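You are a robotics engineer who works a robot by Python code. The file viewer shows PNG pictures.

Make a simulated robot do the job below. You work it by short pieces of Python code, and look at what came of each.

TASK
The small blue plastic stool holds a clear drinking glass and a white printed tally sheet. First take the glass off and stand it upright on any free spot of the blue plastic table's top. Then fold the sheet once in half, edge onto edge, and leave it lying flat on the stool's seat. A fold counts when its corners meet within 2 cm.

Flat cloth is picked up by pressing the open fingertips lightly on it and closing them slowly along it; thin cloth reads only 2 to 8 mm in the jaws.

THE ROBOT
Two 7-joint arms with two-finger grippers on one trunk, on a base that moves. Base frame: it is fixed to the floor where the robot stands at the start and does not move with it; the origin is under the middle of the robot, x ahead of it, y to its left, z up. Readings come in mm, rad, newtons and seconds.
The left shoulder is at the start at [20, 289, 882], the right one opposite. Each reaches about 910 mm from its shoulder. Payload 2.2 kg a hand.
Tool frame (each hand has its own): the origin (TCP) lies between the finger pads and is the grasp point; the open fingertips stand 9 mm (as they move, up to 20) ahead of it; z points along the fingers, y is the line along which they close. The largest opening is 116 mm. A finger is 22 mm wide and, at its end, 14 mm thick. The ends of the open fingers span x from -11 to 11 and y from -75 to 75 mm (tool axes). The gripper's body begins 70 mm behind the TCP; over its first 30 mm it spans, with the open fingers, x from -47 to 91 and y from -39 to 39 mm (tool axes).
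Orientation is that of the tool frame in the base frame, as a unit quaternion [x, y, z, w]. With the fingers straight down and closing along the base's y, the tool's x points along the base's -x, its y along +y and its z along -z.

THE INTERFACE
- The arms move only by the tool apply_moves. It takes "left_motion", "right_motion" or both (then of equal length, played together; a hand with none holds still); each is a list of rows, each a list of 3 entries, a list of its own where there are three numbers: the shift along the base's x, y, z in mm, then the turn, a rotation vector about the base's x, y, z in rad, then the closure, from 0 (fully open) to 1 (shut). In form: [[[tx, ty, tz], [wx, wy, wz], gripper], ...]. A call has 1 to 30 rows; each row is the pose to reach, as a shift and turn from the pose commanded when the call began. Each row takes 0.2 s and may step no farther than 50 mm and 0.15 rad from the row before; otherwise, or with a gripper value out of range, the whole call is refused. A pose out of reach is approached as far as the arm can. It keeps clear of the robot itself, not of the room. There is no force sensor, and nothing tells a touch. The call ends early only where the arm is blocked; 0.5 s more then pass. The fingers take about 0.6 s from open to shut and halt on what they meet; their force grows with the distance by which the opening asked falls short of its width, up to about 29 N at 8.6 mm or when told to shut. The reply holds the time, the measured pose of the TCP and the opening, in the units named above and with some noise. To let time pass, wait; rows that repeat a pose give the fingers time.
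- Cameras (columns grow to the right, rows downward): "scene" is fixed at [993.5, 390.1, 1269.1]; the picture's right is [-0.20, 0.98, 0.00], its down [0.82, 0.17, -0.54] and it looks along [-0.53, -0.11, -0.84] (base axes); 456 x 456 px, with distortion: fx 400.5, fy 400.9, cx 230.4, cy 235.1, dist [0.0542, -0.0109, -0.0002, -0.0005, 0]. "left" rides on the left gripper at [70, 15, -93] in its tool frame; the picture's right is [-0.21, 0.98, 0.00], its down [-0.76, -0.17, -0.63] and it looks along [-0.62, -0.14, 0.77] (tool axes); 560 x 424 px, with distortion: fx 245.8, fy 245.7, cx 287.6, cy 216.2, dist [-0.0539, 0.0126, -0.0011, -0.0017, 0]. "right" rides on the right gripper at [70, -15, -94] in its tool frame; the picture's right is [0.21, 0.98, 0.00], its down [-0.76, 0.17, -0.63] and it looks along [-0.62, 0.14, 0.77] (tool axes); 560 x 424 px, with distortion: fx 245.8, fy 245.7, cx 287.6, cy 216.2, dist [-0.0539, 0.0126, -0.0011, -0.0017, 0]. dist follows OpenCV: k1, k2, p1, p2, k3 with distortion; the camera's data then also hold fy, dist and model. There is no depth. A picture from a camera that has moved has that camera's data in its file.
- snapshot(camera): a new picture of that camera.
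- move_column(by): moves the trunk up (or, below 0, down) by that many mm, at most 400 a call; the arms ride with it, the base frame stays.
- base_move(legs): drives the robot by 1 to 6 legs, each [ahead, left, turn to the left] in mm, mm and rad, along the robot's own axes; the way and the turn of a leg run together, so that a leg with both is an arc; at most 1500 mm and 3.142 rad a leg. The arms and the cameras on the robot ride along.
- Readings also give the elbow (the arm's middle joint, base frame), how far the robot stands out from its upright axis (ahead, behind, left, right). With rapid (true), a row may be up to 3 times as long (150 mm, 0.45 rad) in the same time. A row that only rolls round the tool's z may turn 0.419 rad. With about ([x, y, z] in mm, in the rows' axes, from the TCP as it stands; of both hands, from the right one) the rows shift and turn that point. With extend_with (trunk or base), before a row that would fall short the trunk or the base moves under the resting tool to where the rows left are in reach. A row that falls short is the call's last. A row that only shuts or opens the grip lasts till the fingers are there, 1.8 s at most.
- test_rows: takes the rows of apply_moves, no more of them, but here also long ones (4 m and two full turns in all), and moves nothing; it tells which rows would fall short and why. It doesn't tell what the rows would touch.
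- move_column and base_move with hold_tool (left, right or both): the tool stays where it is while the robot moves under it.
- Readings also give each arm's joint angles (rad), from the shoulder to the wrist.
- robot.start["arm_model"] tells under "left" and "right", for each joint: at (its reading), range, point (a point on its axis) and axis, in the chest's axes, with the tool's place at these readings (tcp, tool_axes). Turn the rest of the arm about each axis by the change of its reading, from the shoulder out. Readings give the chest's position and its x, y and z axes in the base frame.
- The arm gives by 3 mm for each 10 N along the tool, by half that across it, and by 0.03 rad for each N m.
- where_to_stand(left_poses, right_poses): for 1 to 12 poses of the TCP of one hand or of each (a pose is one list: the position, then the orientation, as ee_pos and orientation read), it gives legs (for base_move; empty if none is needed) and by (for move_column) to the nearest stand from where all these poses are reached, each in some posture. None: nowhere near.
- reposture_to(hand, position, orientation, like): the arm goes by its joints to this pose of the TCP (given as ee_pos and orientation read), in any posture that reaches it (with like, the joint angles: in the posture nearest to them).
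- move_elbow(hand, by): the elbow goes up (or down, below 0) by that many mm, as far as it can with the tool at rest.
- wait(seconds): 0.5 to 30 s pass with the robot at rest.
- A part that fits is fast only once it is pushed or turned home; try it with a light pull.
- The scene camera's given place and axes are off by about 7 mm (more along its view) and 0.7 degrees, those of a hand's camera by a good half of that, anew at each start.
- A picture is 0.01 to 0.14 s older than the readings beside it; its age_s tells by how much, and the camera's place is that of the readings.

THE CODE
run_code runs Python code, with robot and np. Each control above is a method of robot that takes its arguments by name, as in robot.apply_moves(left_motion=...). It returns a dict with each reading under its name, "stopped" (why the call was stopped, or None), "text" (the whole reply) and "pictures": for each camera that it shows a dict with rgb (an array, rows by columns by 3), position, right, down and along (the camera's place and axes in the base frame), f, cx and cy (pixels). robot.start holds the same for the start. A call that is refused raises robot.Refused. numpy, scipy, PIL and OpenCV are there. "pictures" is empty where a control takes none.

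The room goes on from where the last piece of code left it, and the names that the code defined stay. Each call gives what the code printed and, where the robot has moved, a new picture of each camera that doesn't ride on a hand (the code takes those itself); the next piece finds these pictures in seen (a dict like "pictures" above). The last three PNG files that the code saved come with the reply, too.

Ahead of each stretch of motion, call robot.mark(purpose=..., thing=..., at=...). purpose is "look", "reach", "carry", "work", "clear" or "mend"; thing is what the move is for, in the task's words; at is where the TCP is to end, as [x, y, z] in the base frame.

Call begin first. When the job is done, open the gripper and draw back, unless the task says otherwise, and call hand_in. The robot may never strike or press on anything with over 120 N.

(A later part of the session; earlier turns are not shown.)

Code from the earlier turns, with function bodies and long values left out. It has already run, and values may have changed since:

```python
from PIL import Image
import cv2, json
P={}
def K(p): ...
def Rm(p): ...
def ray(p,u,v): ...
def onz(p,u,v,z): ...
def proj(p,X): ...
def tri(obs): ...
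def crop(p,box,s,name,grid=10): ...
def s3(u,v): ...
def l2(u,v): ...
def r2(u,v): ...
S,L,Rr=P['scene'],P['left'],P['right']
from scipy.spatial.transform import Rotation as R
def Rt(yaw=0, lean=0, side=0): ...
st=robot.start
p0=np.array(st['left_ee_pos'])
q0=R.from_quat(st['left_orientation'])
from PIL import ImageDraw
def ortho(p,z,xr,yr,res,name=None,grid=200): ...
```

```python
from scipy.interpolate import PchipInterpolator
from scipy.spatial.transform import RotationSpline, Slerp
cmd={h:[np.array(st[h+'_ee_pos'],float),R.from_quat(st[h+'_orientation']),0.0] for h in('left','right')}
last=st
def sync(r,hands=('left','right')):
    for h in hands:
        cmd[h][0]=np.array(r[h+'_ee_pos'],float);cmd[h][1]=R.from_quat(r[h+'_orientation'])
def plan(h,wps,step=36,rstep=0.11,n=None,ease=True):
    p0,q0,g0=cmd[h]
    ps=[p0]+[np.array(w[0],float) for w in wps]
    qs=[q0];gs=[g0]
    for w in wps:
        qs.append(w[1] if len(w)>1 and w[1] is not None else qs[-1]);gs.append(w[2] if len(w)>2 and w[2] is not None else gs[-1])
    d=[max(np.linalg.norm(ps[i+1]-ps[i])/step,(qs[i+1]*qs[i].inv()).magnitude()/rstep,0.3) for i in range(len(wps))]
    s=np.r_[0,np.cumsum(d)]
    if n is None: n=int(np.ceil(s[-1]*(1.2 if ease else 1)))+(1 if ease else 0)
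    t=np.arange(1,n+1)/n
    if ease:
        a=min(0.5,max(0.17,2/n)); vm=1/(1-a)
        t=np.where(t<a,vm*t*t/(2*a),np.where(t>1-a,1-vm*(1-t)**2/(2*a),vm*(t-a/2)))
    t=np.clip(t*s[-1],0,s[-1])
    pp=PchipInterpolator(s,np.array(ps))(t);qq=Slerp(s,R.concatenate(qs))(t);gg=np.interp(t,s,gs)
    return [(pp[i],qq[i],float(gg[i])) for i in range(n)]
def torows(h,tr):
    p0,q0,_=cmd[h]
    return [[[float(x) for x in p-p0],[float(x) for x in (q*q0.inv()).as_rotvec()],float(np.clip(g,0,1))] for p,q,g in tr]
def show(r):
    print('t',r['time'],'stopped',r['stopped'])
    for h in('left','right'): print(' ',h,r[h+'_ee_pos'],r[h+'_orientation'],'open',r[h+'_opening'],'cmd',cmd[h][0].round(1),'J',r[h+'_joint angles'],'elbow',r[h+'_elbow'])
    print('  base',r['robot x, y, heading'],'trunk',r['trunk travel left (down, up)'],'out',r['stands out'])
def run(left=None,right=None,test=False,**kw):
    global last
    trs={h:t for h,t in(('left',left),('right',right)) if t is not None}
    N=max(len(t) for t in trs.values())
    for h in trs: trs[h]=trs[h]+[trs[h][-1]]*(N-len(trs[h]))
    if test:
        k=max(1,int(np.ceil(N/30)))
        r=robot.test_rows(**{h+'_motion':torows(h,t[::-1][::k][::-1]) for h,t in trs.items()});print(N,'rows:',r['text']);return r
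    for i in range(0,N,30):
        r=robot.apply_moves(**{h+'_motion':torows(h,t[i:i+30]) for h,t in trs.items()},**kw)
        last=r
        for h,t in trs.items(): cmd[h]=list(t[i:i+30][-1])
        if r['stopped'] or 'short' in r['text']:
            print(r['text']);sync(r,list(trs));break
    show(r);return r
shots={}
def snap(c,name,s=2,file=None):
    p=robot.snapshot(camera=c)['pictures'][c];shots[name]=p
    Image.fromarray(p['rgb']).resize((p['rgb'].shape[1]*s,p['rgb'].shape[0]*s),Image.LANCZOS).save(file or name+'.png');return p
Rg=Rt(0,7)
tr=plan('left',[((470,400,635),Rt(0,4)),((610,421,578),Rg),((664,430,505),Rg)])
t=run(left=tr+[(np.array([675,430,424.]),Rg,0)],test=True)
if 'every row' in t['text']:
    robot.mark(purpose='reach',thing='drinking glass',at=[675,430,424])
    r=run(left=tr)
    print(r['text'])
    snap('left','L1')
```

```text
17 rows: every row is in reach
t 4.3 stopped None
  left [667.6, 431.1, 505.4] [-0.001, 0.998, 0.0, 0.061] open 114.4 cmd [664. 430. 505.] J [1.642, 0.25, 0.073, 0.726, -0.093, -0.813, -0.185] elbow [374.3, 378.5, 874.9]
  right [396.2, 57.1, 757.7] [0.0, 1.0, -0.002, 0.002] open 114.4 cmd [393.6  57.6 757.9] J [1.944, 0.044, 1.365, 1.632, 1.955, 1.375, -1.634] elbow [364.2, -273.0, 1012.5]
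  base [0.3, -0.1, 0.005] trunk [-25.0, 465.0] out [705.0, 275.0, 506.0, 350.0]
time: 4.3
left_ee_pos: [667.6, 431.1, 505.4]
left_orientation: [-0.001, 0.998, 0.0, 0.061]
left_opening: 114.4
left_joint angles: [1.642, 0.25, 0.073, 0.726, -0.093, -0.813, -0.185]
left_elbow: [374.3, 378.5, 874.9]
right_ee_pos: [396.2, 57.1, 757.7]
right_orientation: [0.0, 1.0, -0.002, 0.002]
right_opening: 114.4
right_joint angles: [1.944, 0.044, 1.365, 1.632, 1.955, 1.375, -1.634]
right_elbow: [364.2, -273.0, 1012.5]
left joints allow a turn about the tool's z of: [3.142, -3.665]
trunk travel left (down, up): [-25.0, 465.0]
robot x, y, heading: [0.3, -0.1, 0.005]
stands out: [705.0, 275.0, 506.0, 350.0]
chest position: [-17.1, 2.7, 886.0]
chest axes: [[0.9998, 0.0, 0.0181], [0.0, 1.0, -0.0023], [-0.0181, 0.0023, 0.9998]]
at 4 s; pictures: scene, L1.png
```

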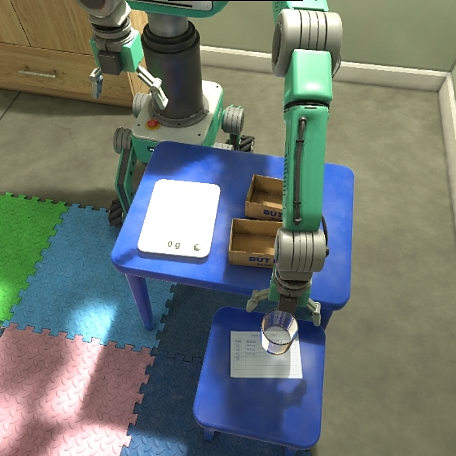

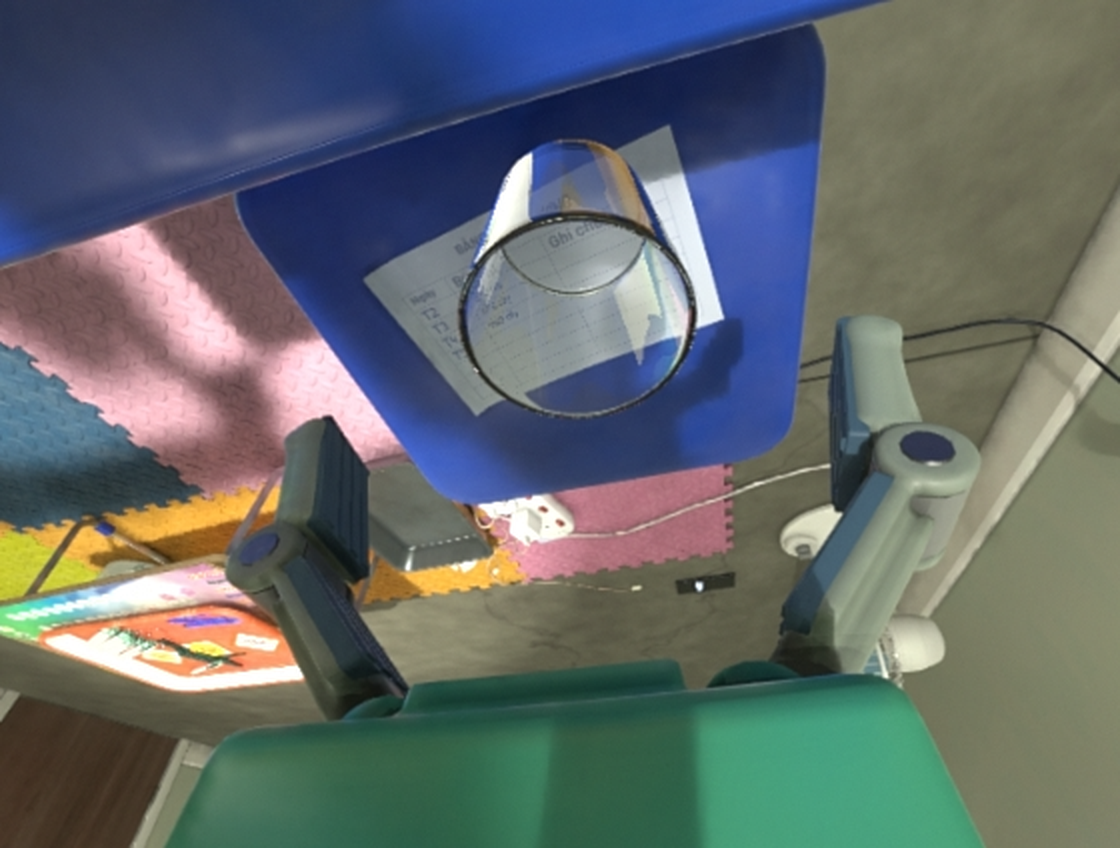

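```python
from scipy.optimize import least_squares
L1=shots['L1']
def h2(p,u,v): return (p,(u+.5)/2-.5,(v+.5)/2-.5)
for n,a,b in [('nr',(230.2,330.3),(363,279)),('fr',(229.8,377.3),(476,416)),('fl',(302,377.8),(724,318)),('nl',(297.3,330.5),(669,124))]:
    print(n,tri([(S,*a),h2(L1,*b)]))
def circfit(obs,x0):
    def res(x):
        out=[]
        for p,u,v in obs:
            q=onz(p,u,v,x[2]); out.append((np.hypot(*(q[:2]-x[:2]))-x[3])*p['f']/np.linalg.norm(q-p['position']))
        return out
    r=least_squares(res,x0);return r.x.round(1),np.round(r.fun,1)
rimL1=[h2(L1,*a) for a in [(462,320),(693,310),(580,215),(585,415),(500,243),(660,240),(500,392),(665,380)]]
rimS=[(S,*a) for a in [(261.2,325),(297.3,325),(279,307.7),(279,344.2)]]
rimL=[(L,*a) for a in [(334.5,281),(371,276),(352,268.5),(353,290)]]
print(circfit(rimL1+rimS,[675,430,447,40]));print(circfit(rimL1+rimL,[675,430,447,40]));print(circfit(rimL1+rimL+rimS,[675,430,447,40]))
botL1=[h2(L1,*a) for a in [(575,139),(533,152),(610,150),(575,293),(520,271),(630,270)]]
for z in (345,350): 
    q=np.array([onz(*o,z) for o in botL1]);f=least_squares(lambda x:np.hypot(q[:,0]-x[0],q[:,1]-x[1])-x[2],[675,430,30]);print(z,f.x,f.fun.round(1))
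crop(L1,(170,50,380,220),6,'a.png')
crop(L1,(0,210,260,360),5,'b.png',20)
```

```text
nr (array([681.2, 325.7, 370.8]), [1.8, 1.8])
fr (array([782.5, 346.1, 369.5]), [1.7, 1.7])
fl (array([749. , 499.2, 364.1]), [1.2, 1.2])
nl (array([648. , 476.9, 369.4]), [1.0, 1.0])
(array([678.9, 431.8, 454.5,  37.9]), array([-0.8, -0.8,  0.1,  0.2, -0.6,  1. ,  0.3, -0.1,  1.1, -0.9,  1.5,
        0.3]))
(array([683.5, 431.1, 447.6,  39.8]), array([-0.6, -0.9,  0.2,  0.3, -0.4,  1. ,  0.5, -0.2,  0.2, -0.4, -0.1,
       -0. ]))
(array([680.3, 431.4, 452. ,  38.6]), array([-0.9, -0.7, -0.2,  0.6, -0.9,  0.8,  0.5,  0.2,  1.1, -0.3,  1.6,
       -1. ,  0.5, -0.6,  2.3, -1. ]))
345 [689.89417526 431.02704919  38.56074933] [ 0.4  0.1 -0.6 -0.1 -0.1  0.2]
350 [687.80193629 431.3513841   37.77283046] [ 0.4  0.1 -0.6 -0.1 -0.1  0.2]
at 4 s; pictures: a.png, b.png
```

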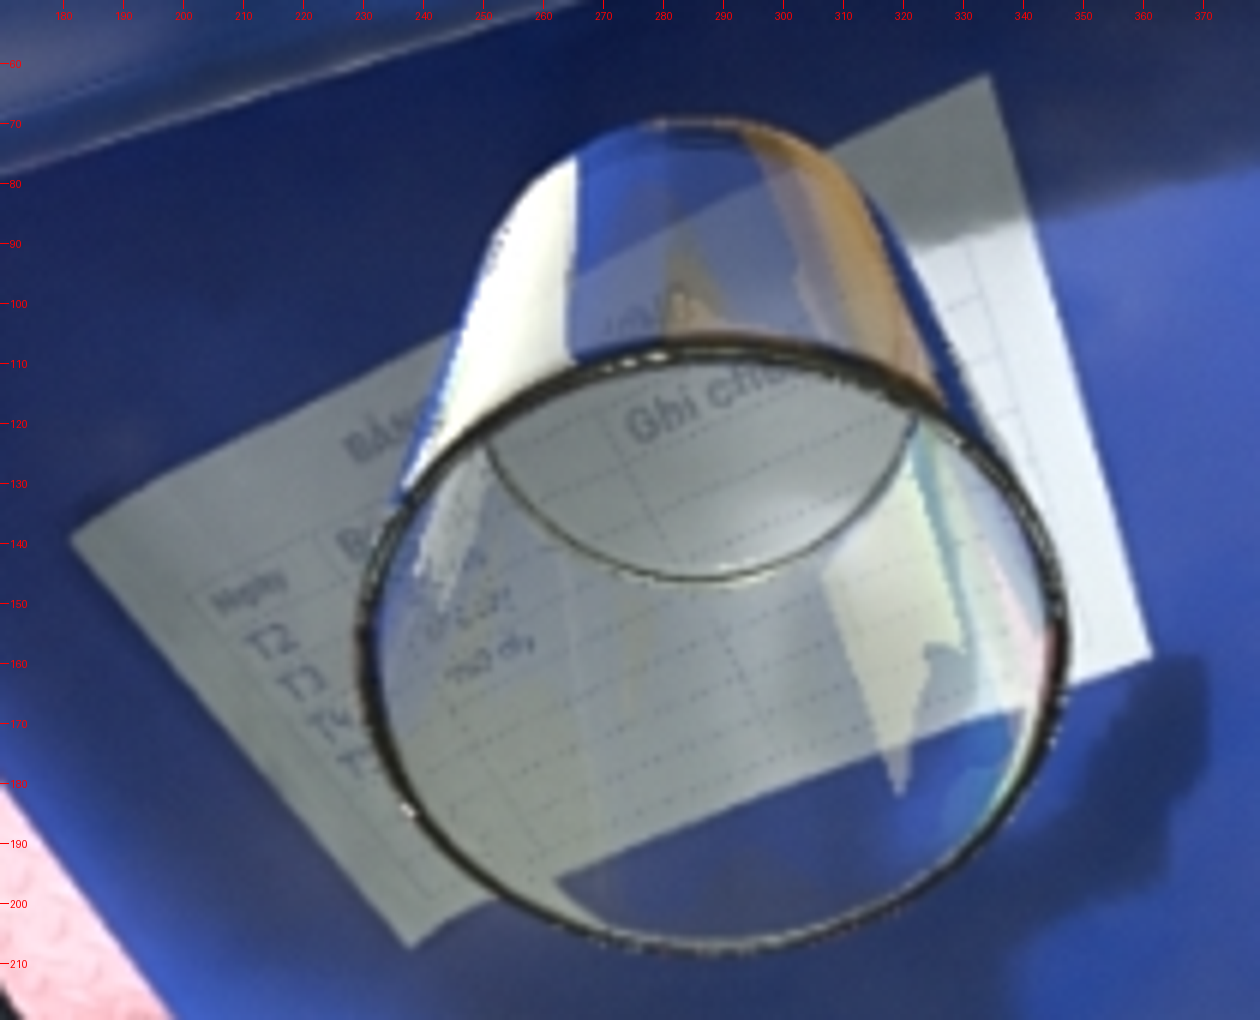

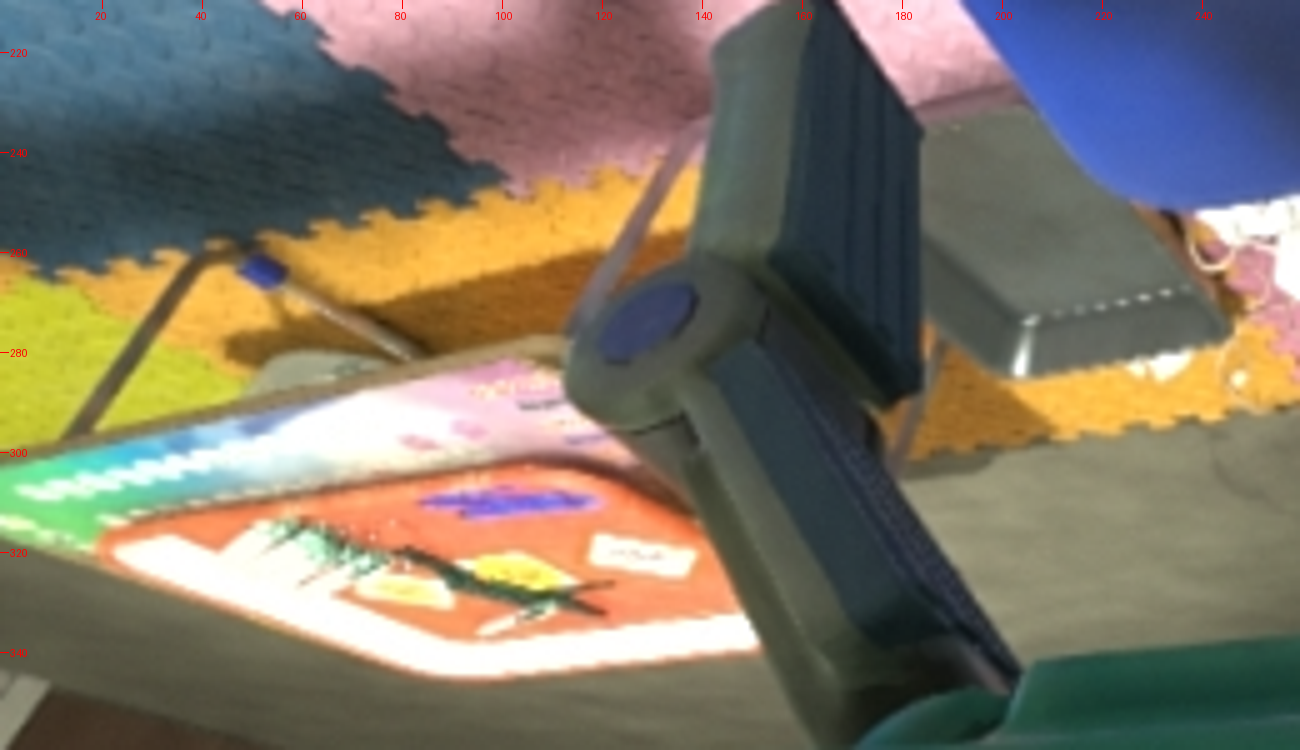

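```python
tr=plan('left',[((675,431,470),Rg),((679,431,425),Rg)],step=25)
t=run(left=tr,test=True)
if 'every row' in t['text']:
    robot.mark(purpose='reach',thing='drinking glass',at=[680,431,425])
    p,q,_=tr[-1]
    r=run(left=tr+[(p,q,0.2),(p,q,0.47)])
    snap('left','L2')
    crop(robot.snapshot(camera='scene')['pictures']['scene'],(210,260,350,400),7,'a.png')
```

```text
5 rows: every row is in reach
time: 6.3
left_ee_pos: [654.7, 400.2, 400.8]
left_orientation: [0.009, 0.999, -0.019, 0.048]
left_opening: 107.0
left_joint angles: [1.309, 0.197, 0.145, 0.349, -0.045, -0.895, -0.222]
left_elbow: [358.6, 352.4, 758.7]
right_ee_pos: [395.8, 56.7, 757.2]
right_orientation: [0.0, 1.0, -0.002, 0.002]
right_opening: 114.4
right_joint angles: [1.944, 0.045, 1.365, 1.632, 1.953, 1.374, -1.632]
right_elbow: [364.2, -273.0, 1012.5]
left joints allow a turn about the tool's z of: [2.967, -3.491]
trunk travel left (down, up): [-25.0, 465.0]
robot x, y, heading: [0.3, -0.1, 0.005]
stands out: [695.0, 275.0, 473.0, 351.0]
chest position: [-17.2, 2.6, 886.1]
chest axes: [[0.9998, 0.0, 0.0183], [0.0, 1.0, -0.0021], [-0.0183, 0.0021, 0.9998]]
stopped in row 6 (left hand): the arm was blocked; the commanded pose is now the measured one
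t 6.3 stopped stopped in row 6 (left hand): the arm was blocked; the commanded pose is now the measured one
  left [654.7, 400.2, 400.8] [0.009, 0.999, -0.019, 0.048] open 107.0 cmd [654.7 400.2 400.8] J [1.309, 0.197, 0.145, 0.349, -0.045, -0.895, -0.222] elbow [358.6, 352.4, 758.7]
  right [395.8, 56.7, 757.2] [0.0, 1.0, -0.002, 0.002] open 114.4 cmd [393.6  57.6 757.9] J [1.944, 0.045, 1.365, 1.632, 1.953, 1.374, -1.632] elbow [364.2, -273.0, 1012.5]
  base [0.3, -0.1, 0.005] trunk [-25.0, 465.0] out [695.0, 275.0, 473.0, 351.0]
at 6 s; pictures: scene, L2.png, a.png
```

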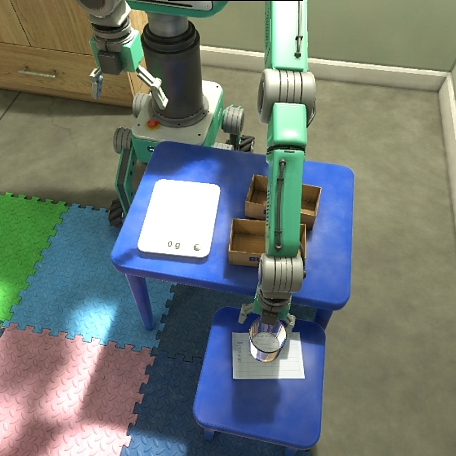

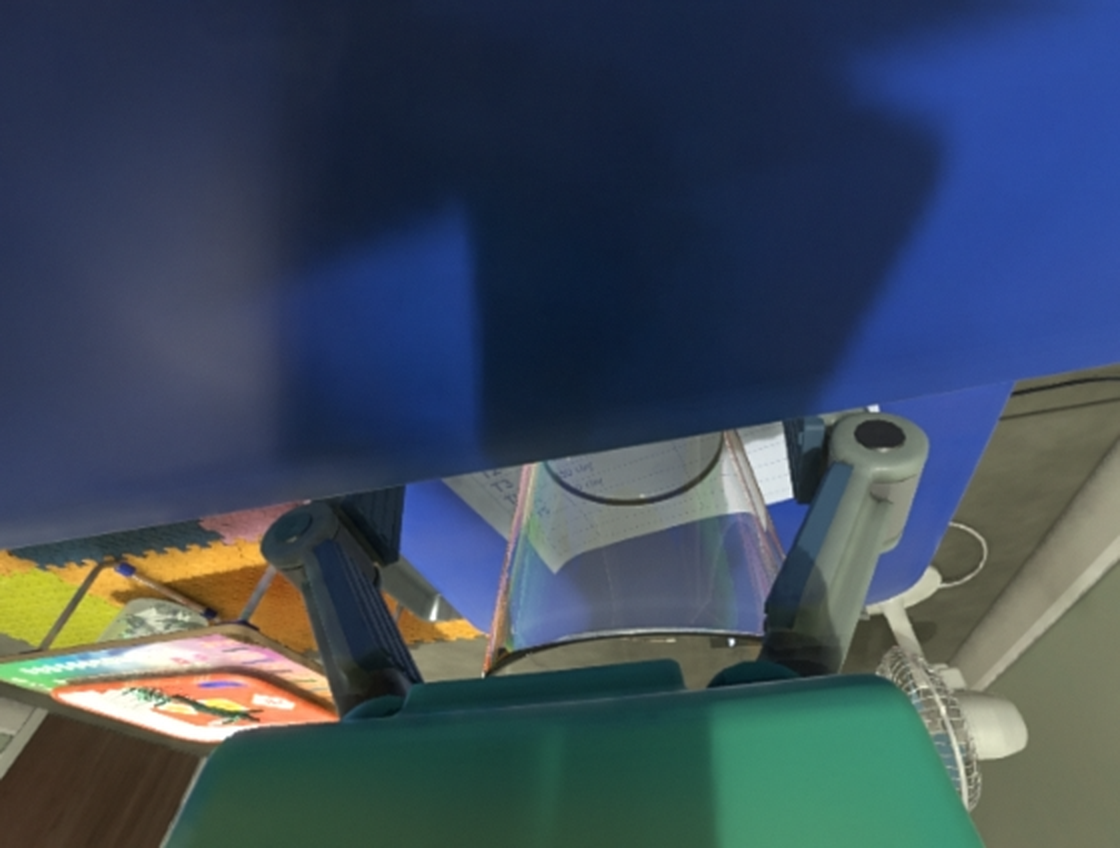

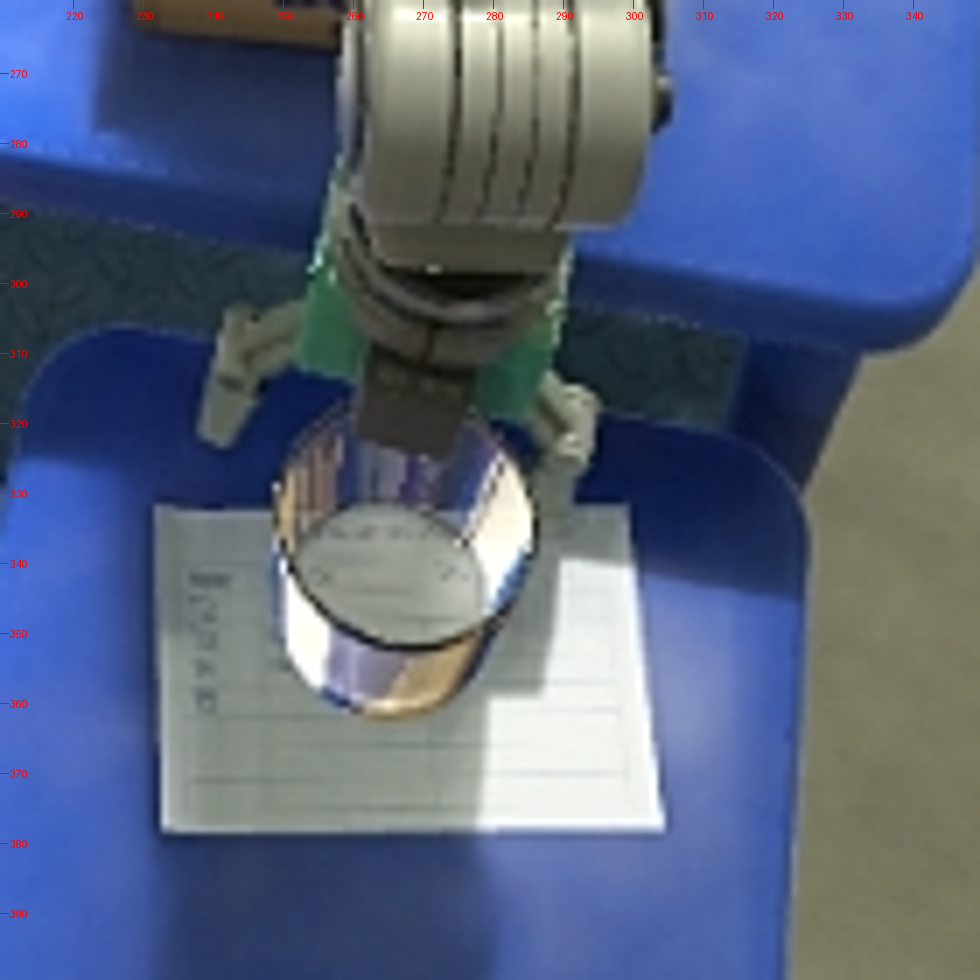

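```python
S2=robot.snapshot(camera='scene')['pictures']['scene'];L2=shots['L2']
am=st['arm_model']
def fk(h,J,r):
    m=am[h];C=np.array(r['chest axes']).T;c=np.array(r['chest position'])
    Rc=np.eye(3);tc=np.zeros(3);pts=[]
    for i in range(7):
        pt=np.array(m['point'][i]);pts.append(c+C@(Rc@pt+tc))
        Ri=R.from_rotvec(np.array(m['axis'][i])/np.linalg.norm(m['axis'][i])*(J[i]-m['at'][i])).as_matrix()
        tc=tc+Rc@(pt-Ri@pt);Rc=Rc@Ri
    return c+C@(Rc@np.array(m['tcp'])+tc),C@Rc@np.array(m['tool_axes']).T,np.array(pts)
p,M,pts=fk('left',last['left_joint angles'],last);print(p.round(1),pts.round(0),np.linalg.norm(pts[5]-pts[1]))
print(L2['position'],L2['age_s'])
for z in (452,):
    a=np.array([onz(*o,z) for o in rimS]);b=np.array([onz(S2,*o,z) for o in [(248.7,333.5),(285.8,333.5),(267.2,352.2)]])
    print(a.round(1),b.round(1),(b-a[[0,1,3]]).round(1))
d=np.abs(S2['rgb'].astype(int)-S['rgb'].astype(int)).clip(0,85)*3
Image.fromarray(d.astype('u1')).resize((912,912)).save('b.png')
crop(S2,(200,160,360,320),6,'a.png')
crop(L2,(190,180,450,350),5,'c.png')
```

```text
[663.2 400.2 386.5] [[ 20. 216. 882.]
 [ 20. 289. 882.]
 [124. 311. 854.]
 [358. 356. 759.]
 [462. 377. 723.]
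 [647. 408. 593.]
 [651. 406. 539.]] 700.1916866848301
[576.8 421.1 487.3] 0.045
[[683.7 392.  452. ]
 [667.9 466.6 452. ]
 [637.3 423.4 452. ]
 [716.5 434.4 452. ]] [[707.2 369.4 452. ]
 [691.2 445.2 452. ]
 [737.7 413.2 452. ]] [[ 23.5 -22.6   0. ]
 [ 23.3 -21.4   0. ]
 [ 21.2 -21.2   0. ]]
at 6 s; pictures: b.png, a.png, c.png
```

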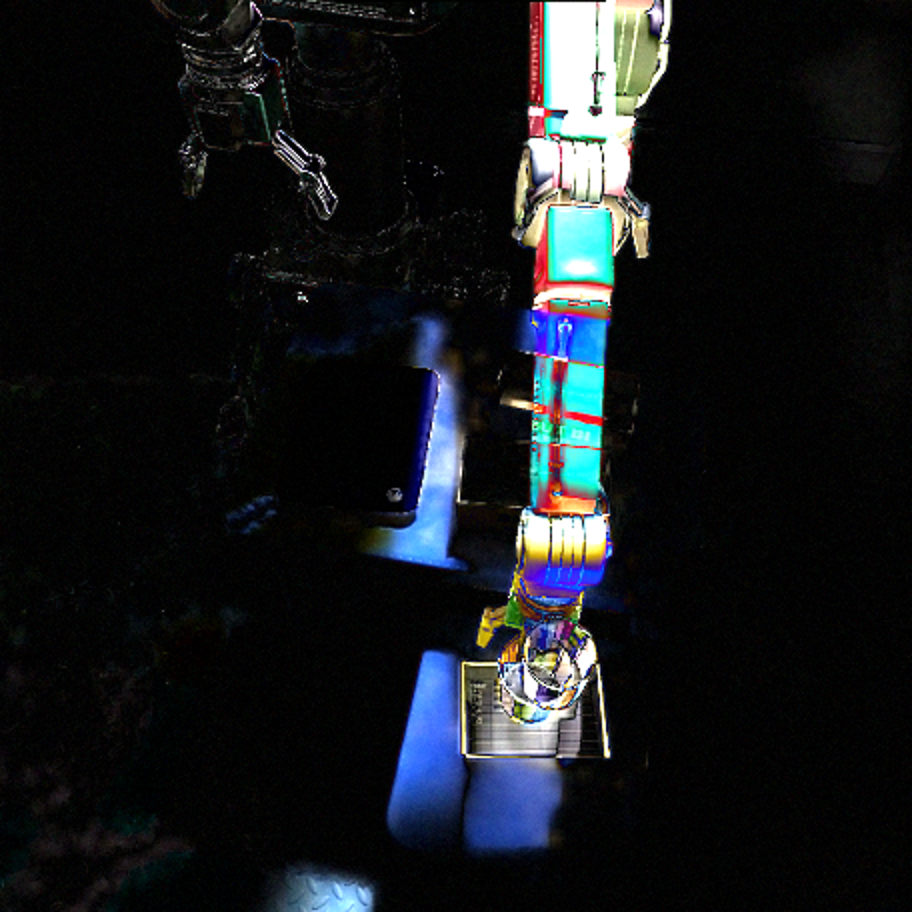

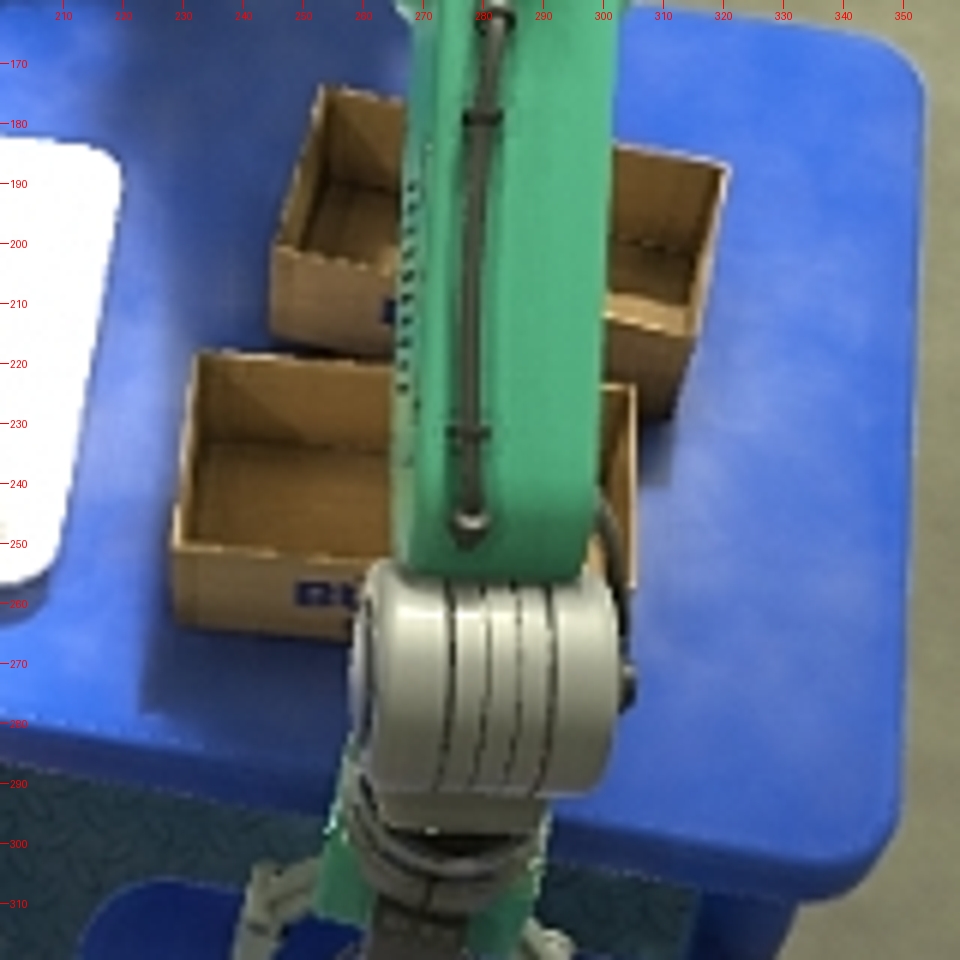

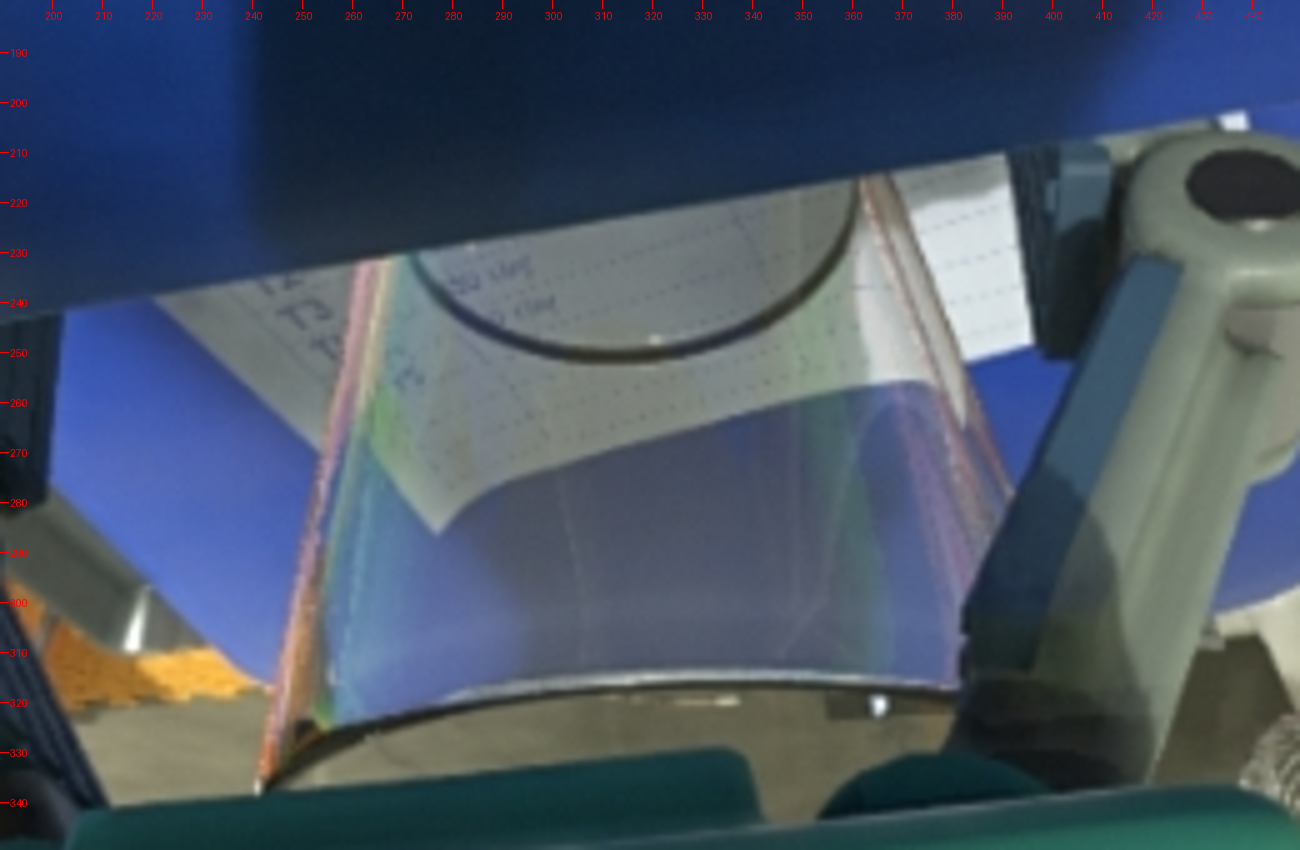

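```python
print(fk('left',[1.642, 0.25, 0.073, 0.726, -0.093, -0.813, -0.185],last)[0].round(1))
cmd['left'][2]=0.06
Rg=Rt(0,13)
tr=plan('left',[((660,405,428),Rt(0,7),0),((680,409,448),Rt(0,10),0),((702,409.5,455),Rg,0)],step=20)
t=run(left=tr,test=True)
if 'every row' in t['text']:
    robot.mark(purpose='mend',thing='drinking glass',at=[702,410,430])
    r=run(left=tr)
    snap('left','L3')
    crop(robot.snapshot(camera='scene')['pictures']['scene'],(210,260,350,400),7,'a.png')
    print(fk('left',r['left_joint angles'],r)[0].round(1))
```

```text
[676.6 431.  488.9]
6 rows: every row is in reach
t 8.6 stopped None
  left [705.3, 408.3, 456.3] [0.002, 0.993, 0.001, 0.118] open 114.5 cmd [702.  409.5 455. ] J [1.379, 0.192, 0.122, 0.335, -0.054, -0.834, -0.192] elbow [365.8, 357.1, 781.7]
  right [395.8, 56.6, 757.4] [0.0, 1.0, -0.002, 0.002] open 114.4 cmd [393.6  57.6 757.9] J [1.944, 0.045, 1.365, 1.634, 1.953, 1.374, -1.632] elbow [364.2, -273.0, 1012.5]
  base [0.3, -0.1, 0.005] trunk [-25.0, 465.0] out [731.0, 275.0, 485.0, 351.0]
[712.  408.6 438.9]
at 9 s; pictures: scene, L3.png, a.png
```

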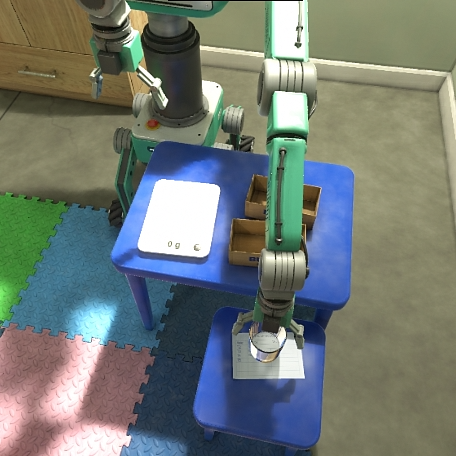

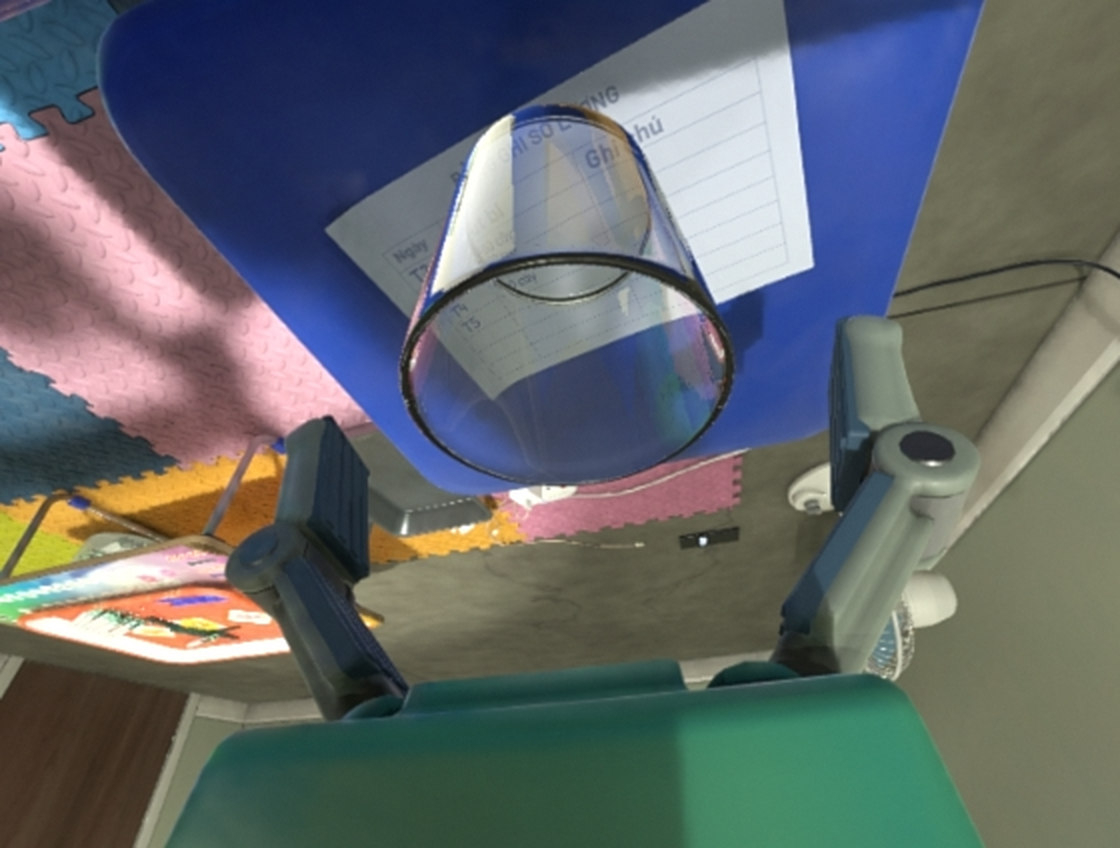

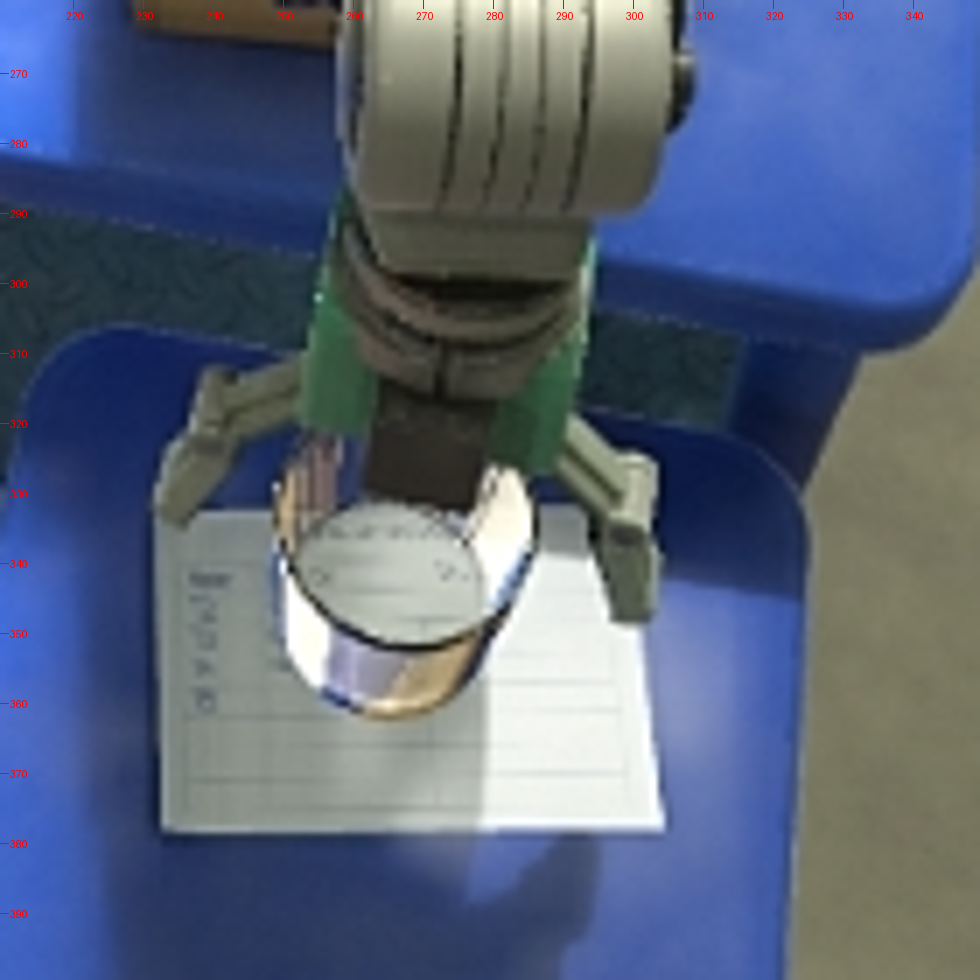

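```python
L3=shots['L3']
rimL3=[h2(L3,*a) for a in [(402,375),(733,365),(570,254),(570,486),(450,290),(690,280),(450,455),(680,450)]]
for z in (446,449,452,455):
    for nm,rim in (('L3',rimL3),('L1',rimL1)):
        q=np.array([onz(*o,z) for o in rim]);f=least_squares(lambda x:np.hypot(q[:,0]-x[0],q[:,1]-x[1])-x[2],[675,430,30]);print(z,nm,f.x.round(1),np.abs(f.fun).max().round(1))
print('fr',tri([h2(L3,493,400),(L2,277,286.3)]),tri([h2(L3,493,400),(S2,232.2,378.2)]))
print('fl',tri([h2(L3,814,266),(S2,304.3,378.3)]))
print('nr',tri([h2(L3,325,230),(S2,231.3,331.7)]))
print('fr L,L1',tri([(L,317,280.3),(L1,237.7,207.5)]))
crop(L3,(140,0,430,250),4,'a.png',20)
crop(L,(90,100,420,300),4,'b.png',20)
crop(S,(130,160,340,285),6,'c.png',10)
```

```text
446 L3 [709.4 408.3  42.2] 1.1
446 L1 [684.7 430.9  40.3] 0.7
449 L3 [706.1 409.   40.7] 1.0
449 L1 [682.6 431.2  39.4] 0.7
452 L3 [702.7 409.6  39.2] 1.0
452 L1 [680.6 431.6  38.6] 0.7
455 L3 [699.4 410.2  37.7] 1.0
455 L1 [678.6 431.9  37.8] 0.6
fr (array([787.6, 356.2, 366.7]), [1.4, 1.4]) (array([783.8, 353. , 370.1]), [3.1, 3.1])
fl (array([748.8, 503.7, 363.6]), [0.6, 0.6])
nr (array([684.3, 329.2, 370.8]), [2.3, 2.3])
fr L,L1 (array([789.4, 344.5, 361.1]), [0.5, 0.5])
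at 9 s; pictures: a.png, b.png, c.png
```

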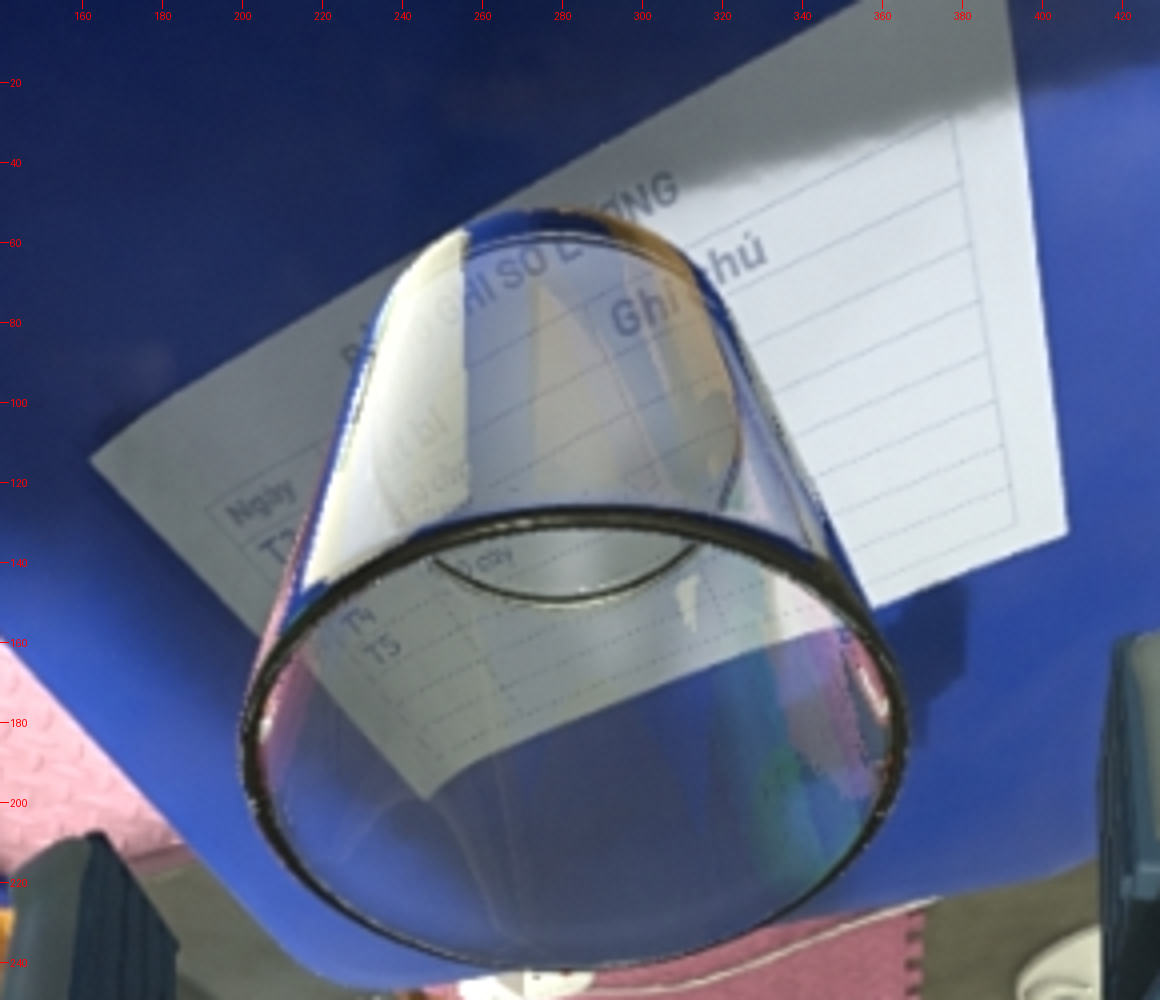

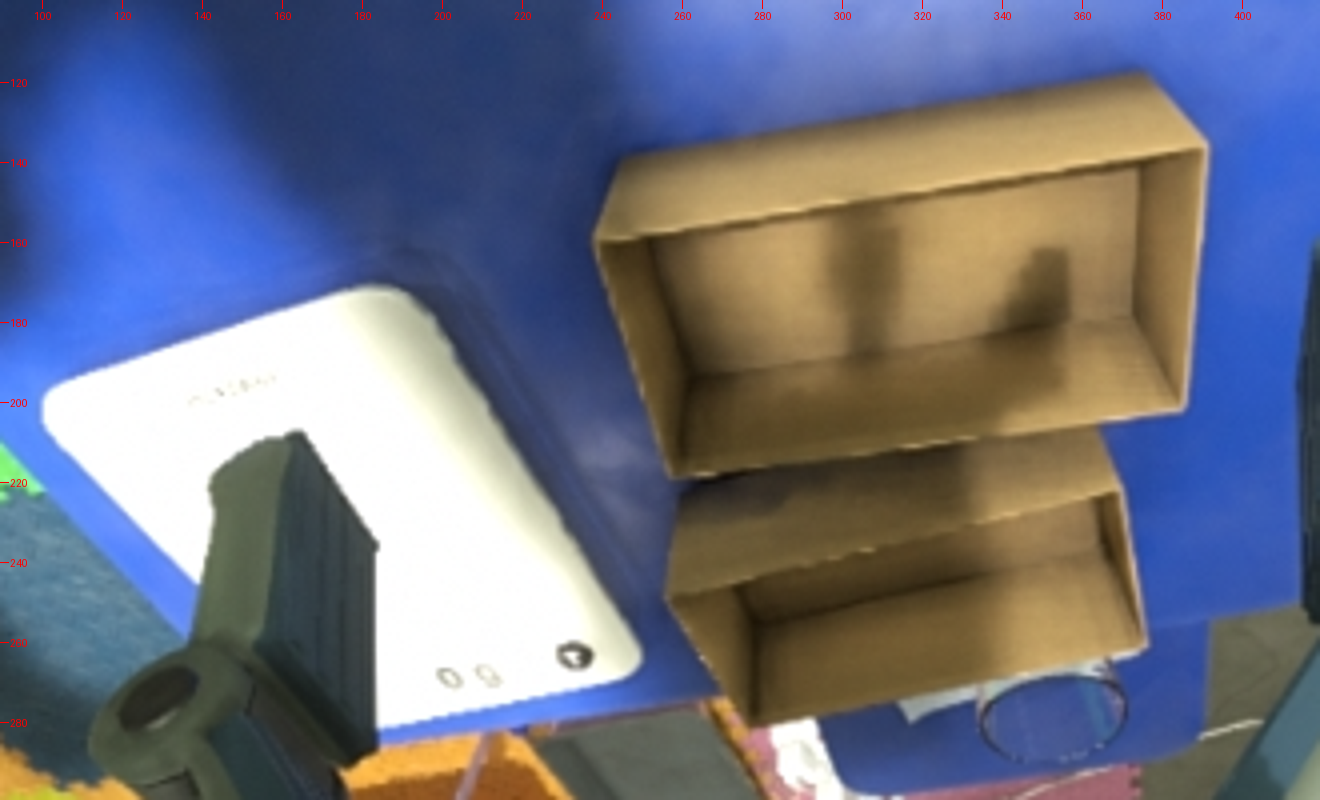

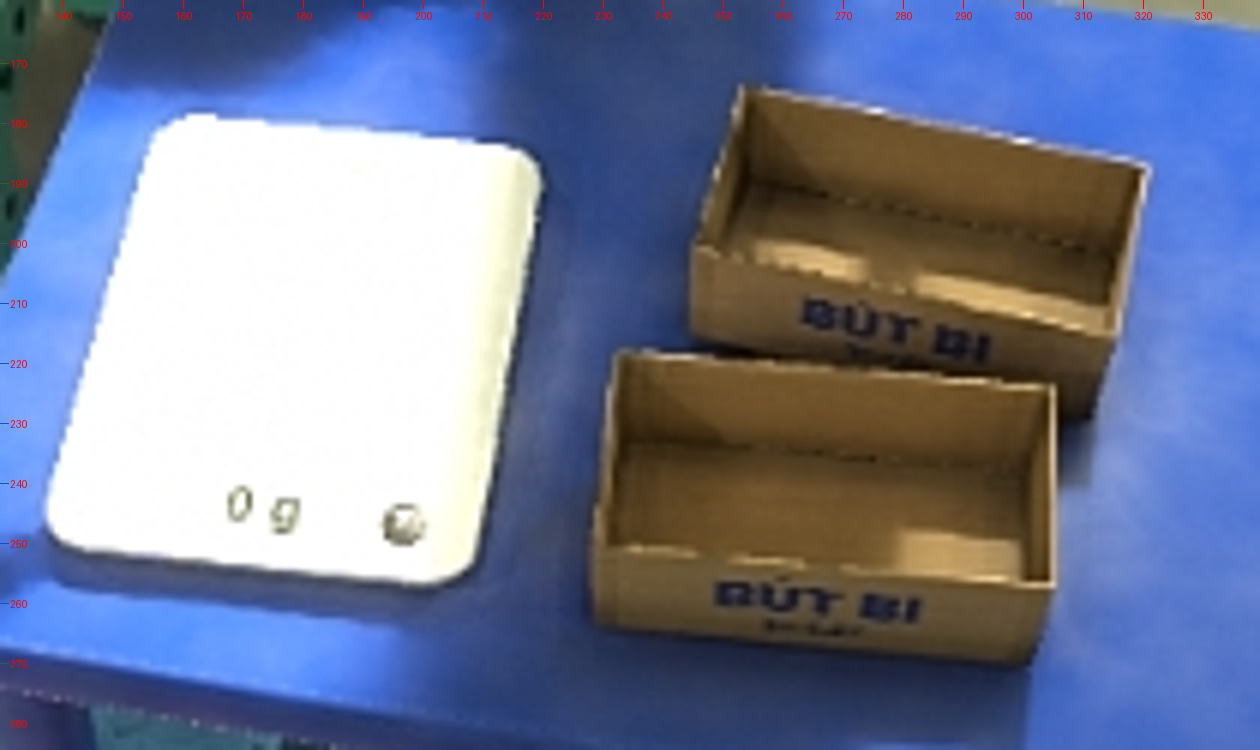

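```python
def corr(p,x):
    M=Rm(p);M=R.from_matrix(M).as_matrix();q=dict(p)
    M2=R.from_rotvec(x[3:6]).as_matrix()@M
    q['position']=np.array(p['position'],float)+M.T@x[:3];q['right'],q['down'],q['along']=M2
    return q
CAM={'S':('scene',S),'S2':('scene',S2),'L':('left',L),'L1':('left',L1),'L2':('left',L2),'L3':('left',L3),'R':('right',Rr)}
OBS={
'A':[('S',253,174),('L',238,159)],'B':[('S',320.7,186.7),('L',391.3,135.5)],'C':[('S',315.5,215),('L',385.7,201.5)],'D':[('S',245,201),('L',257.7,218.5)],
'E':[('S',232,218),('L',256,248)],'F':[('S',305.2,223.5),('L',369.3,221.5),('R',509,185)],'G':[('S',305,256.7),('L',376.3,261.5),('R',478,223)],'H':[('S',228.4,250.3),('L',277.3,281)],
'btn':[('S',196.5,246.7),('L',233,263.3),('R',352.7,187.3)],'zero':[('S',169.3,243.3),('L',202,268.7),('R',318,182.3)],
'nr':[('S',230.2,330.3),('L1',181,139.2)],'fr':[('S',229.8,377.3),('L1',237.7,207.5),('L',317,280.3),('R',355,243.5)],'fl':[('S',302,377.8),('L1',361.5,158.8)],'nl':[('S',297.3,330.5),('L1',334.3,61.7)],
'nr2':[('S2',231.3,331.7),('L3',161.7,114.5)],'fr2':[('S2',232.2,378.2),('L3',246.3,199.5),('L2',277,286.3)],'fl2':[('S2',304.3,378.3),('L3',406.5,132.7)],
}
BOT=[('A','L',245,139),('B','L',376.5,117.5),('C','S',311,229),('D','S',244.7,214.5),('H','S',228.4,263),('G','S',301,269.7)]
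def ba(OBS,CAM,extra=None,nextra=0,e0=()):
    names=list(OBS);cams=['scene','left','right']
    X0=np.array([tri([(CAM[c][1],u,v) for c,u,v in OBS[n]])[0] for n in names])
    sig={'scene':[4,4,6,.007,.007,.007],'left':[2.3,2.3,2.5,.004,.004,.004],'right':[2.3,2.3,2.5,.004,.004,.004]}
    def unpack(x):
        cx={c:x[6*i:6*i+6]*sig[c] for i,c in enumerate(cams)}
        PP={k:corr(p,cx[c]) for k,(c,p) in CAM.items()}
        return cx,PP,dict(zip(names,x[18+nextra:].reshape(-1,3))),x[18:18+nextra]
    def res(x):
        cx,PP,X,e=unpack(x);out=list(x[:18])
        for n in names:
            for c,u,v in OBS[n]: out+=list((proj(PP[c],X[n])[0]-[u,v])/(0.5 if CAM[c][0]=='scene' else 0.9))
        if extra: out+=extra(PP,X,e)
        return np.array(out)
    f=least_squares(res,np.r_[np.zeros(18),e0,X0.ravel()],loss='soft_l1',f_scale=2)
    print('cost',f.cost,'max',np.abs(f.fun).max())
    return unpack(f.x)
def ex(PP,X,e):
    out=[]
    for n,c,u,v in BOT: out+=list((proj(PP[c],[X[n][0],X[n][1],e[0]])[0]-[u,v])/0.9)
    for n in 'ABCDEFGH': out.append((X[n][2]-e[1])/0.5)
    for n in ('fl','nl','fl2'): out.append((X[n][2]-e[2])/0.5)
    # left fingertips' middle seen by the scene camera
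    return out
CX,PP,X,e=ba(OBS,CAM,ex,3,[457,517,362])
print({k:v.round(4) for k,v in CX.items()});print(e)
for n in X: print(n,X[n].round(1))
for z in (452,455,458):
    for nm,rim in (('L3',rimL3),('L1',rimL1),('S',rimS)):
        q=np.array([onz(PP[nm],*o[1:],z) for o in rim]);f=least_squares(lambda x:np.hypot(q[:,0]-x[0],q[:,1]-x[1])-x[2],[675,430,30]);print(z,nm,f.x.round(1),np.abs(f.fun).max().round(1))
ortho(PP['S'],e[0],(150,650),(-30,620),0.7,'a.png',50)
ortho(PP['L'],e[0],(150,650),(-30,620),0.7,'b.png',50)
```

```text
cost 14.644021953885623 max 2.6915486931833104
{'scene': array([ 5.2080e-01,  1.2198e+00, -7.7961e+00,  2.7000e-03,  3.4000e-03,
        6.8000e-03]), 'left': array([-1.6433e+00, -2.9515e+00,  5.2420e-01, -1.4000e-03, -1.0000e-03,
       -6.0000e-04]), 'right': array([ 5.105e-01,  1.727e+00,  1.386e-01,  4.900e-03, -1.500e-03,
        7.000e-04])}
[455.45780282 513.74271395 355.17055785]
A [327.8 304.9 513.6]
B [335.4 473.9 513.8]
C [423.2 470.2 513.8]
D [416.2 301.8 513.7]
E [471.7 282.  513.6]
F [452.9 449.6 514. ]
G [540.  459.3 513.8]
H [558.8 292.7 513.6]
btn [541.5 212.  472.7]
zero [545.7 147.  471.7]
nr [682.6 323.1 361.3]
fr [786.  344.4 359.1]
fl [751.6 500.9 355.1]
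nl [648.5 478.4 355.3]
nr2 [685.8 326.7 361.9]
fr2 [787.5 353.4 362.1]
fl2 [751.4 506.  355.1]
452 L3 [697.8 409.2  37.8] 0.9
452 L1 [676.7 430.9  37.8] 0.6
452 S [681.7 430.1  39.3] 0.9
455 L3 [694.5 409.8  36.3] 0.9
455 L1 [674.7 431.2  37. ] 0.6
455 S [682.8 430.   39.2] 0.9
458 L3 [691.1 410.4  34.8] 0.9
458 L1 [672.6 431.5  36.2] 0.6
458 S [684.  429.8  39. ] 0.9
at 9 s; pictures: a.png, b.png
```

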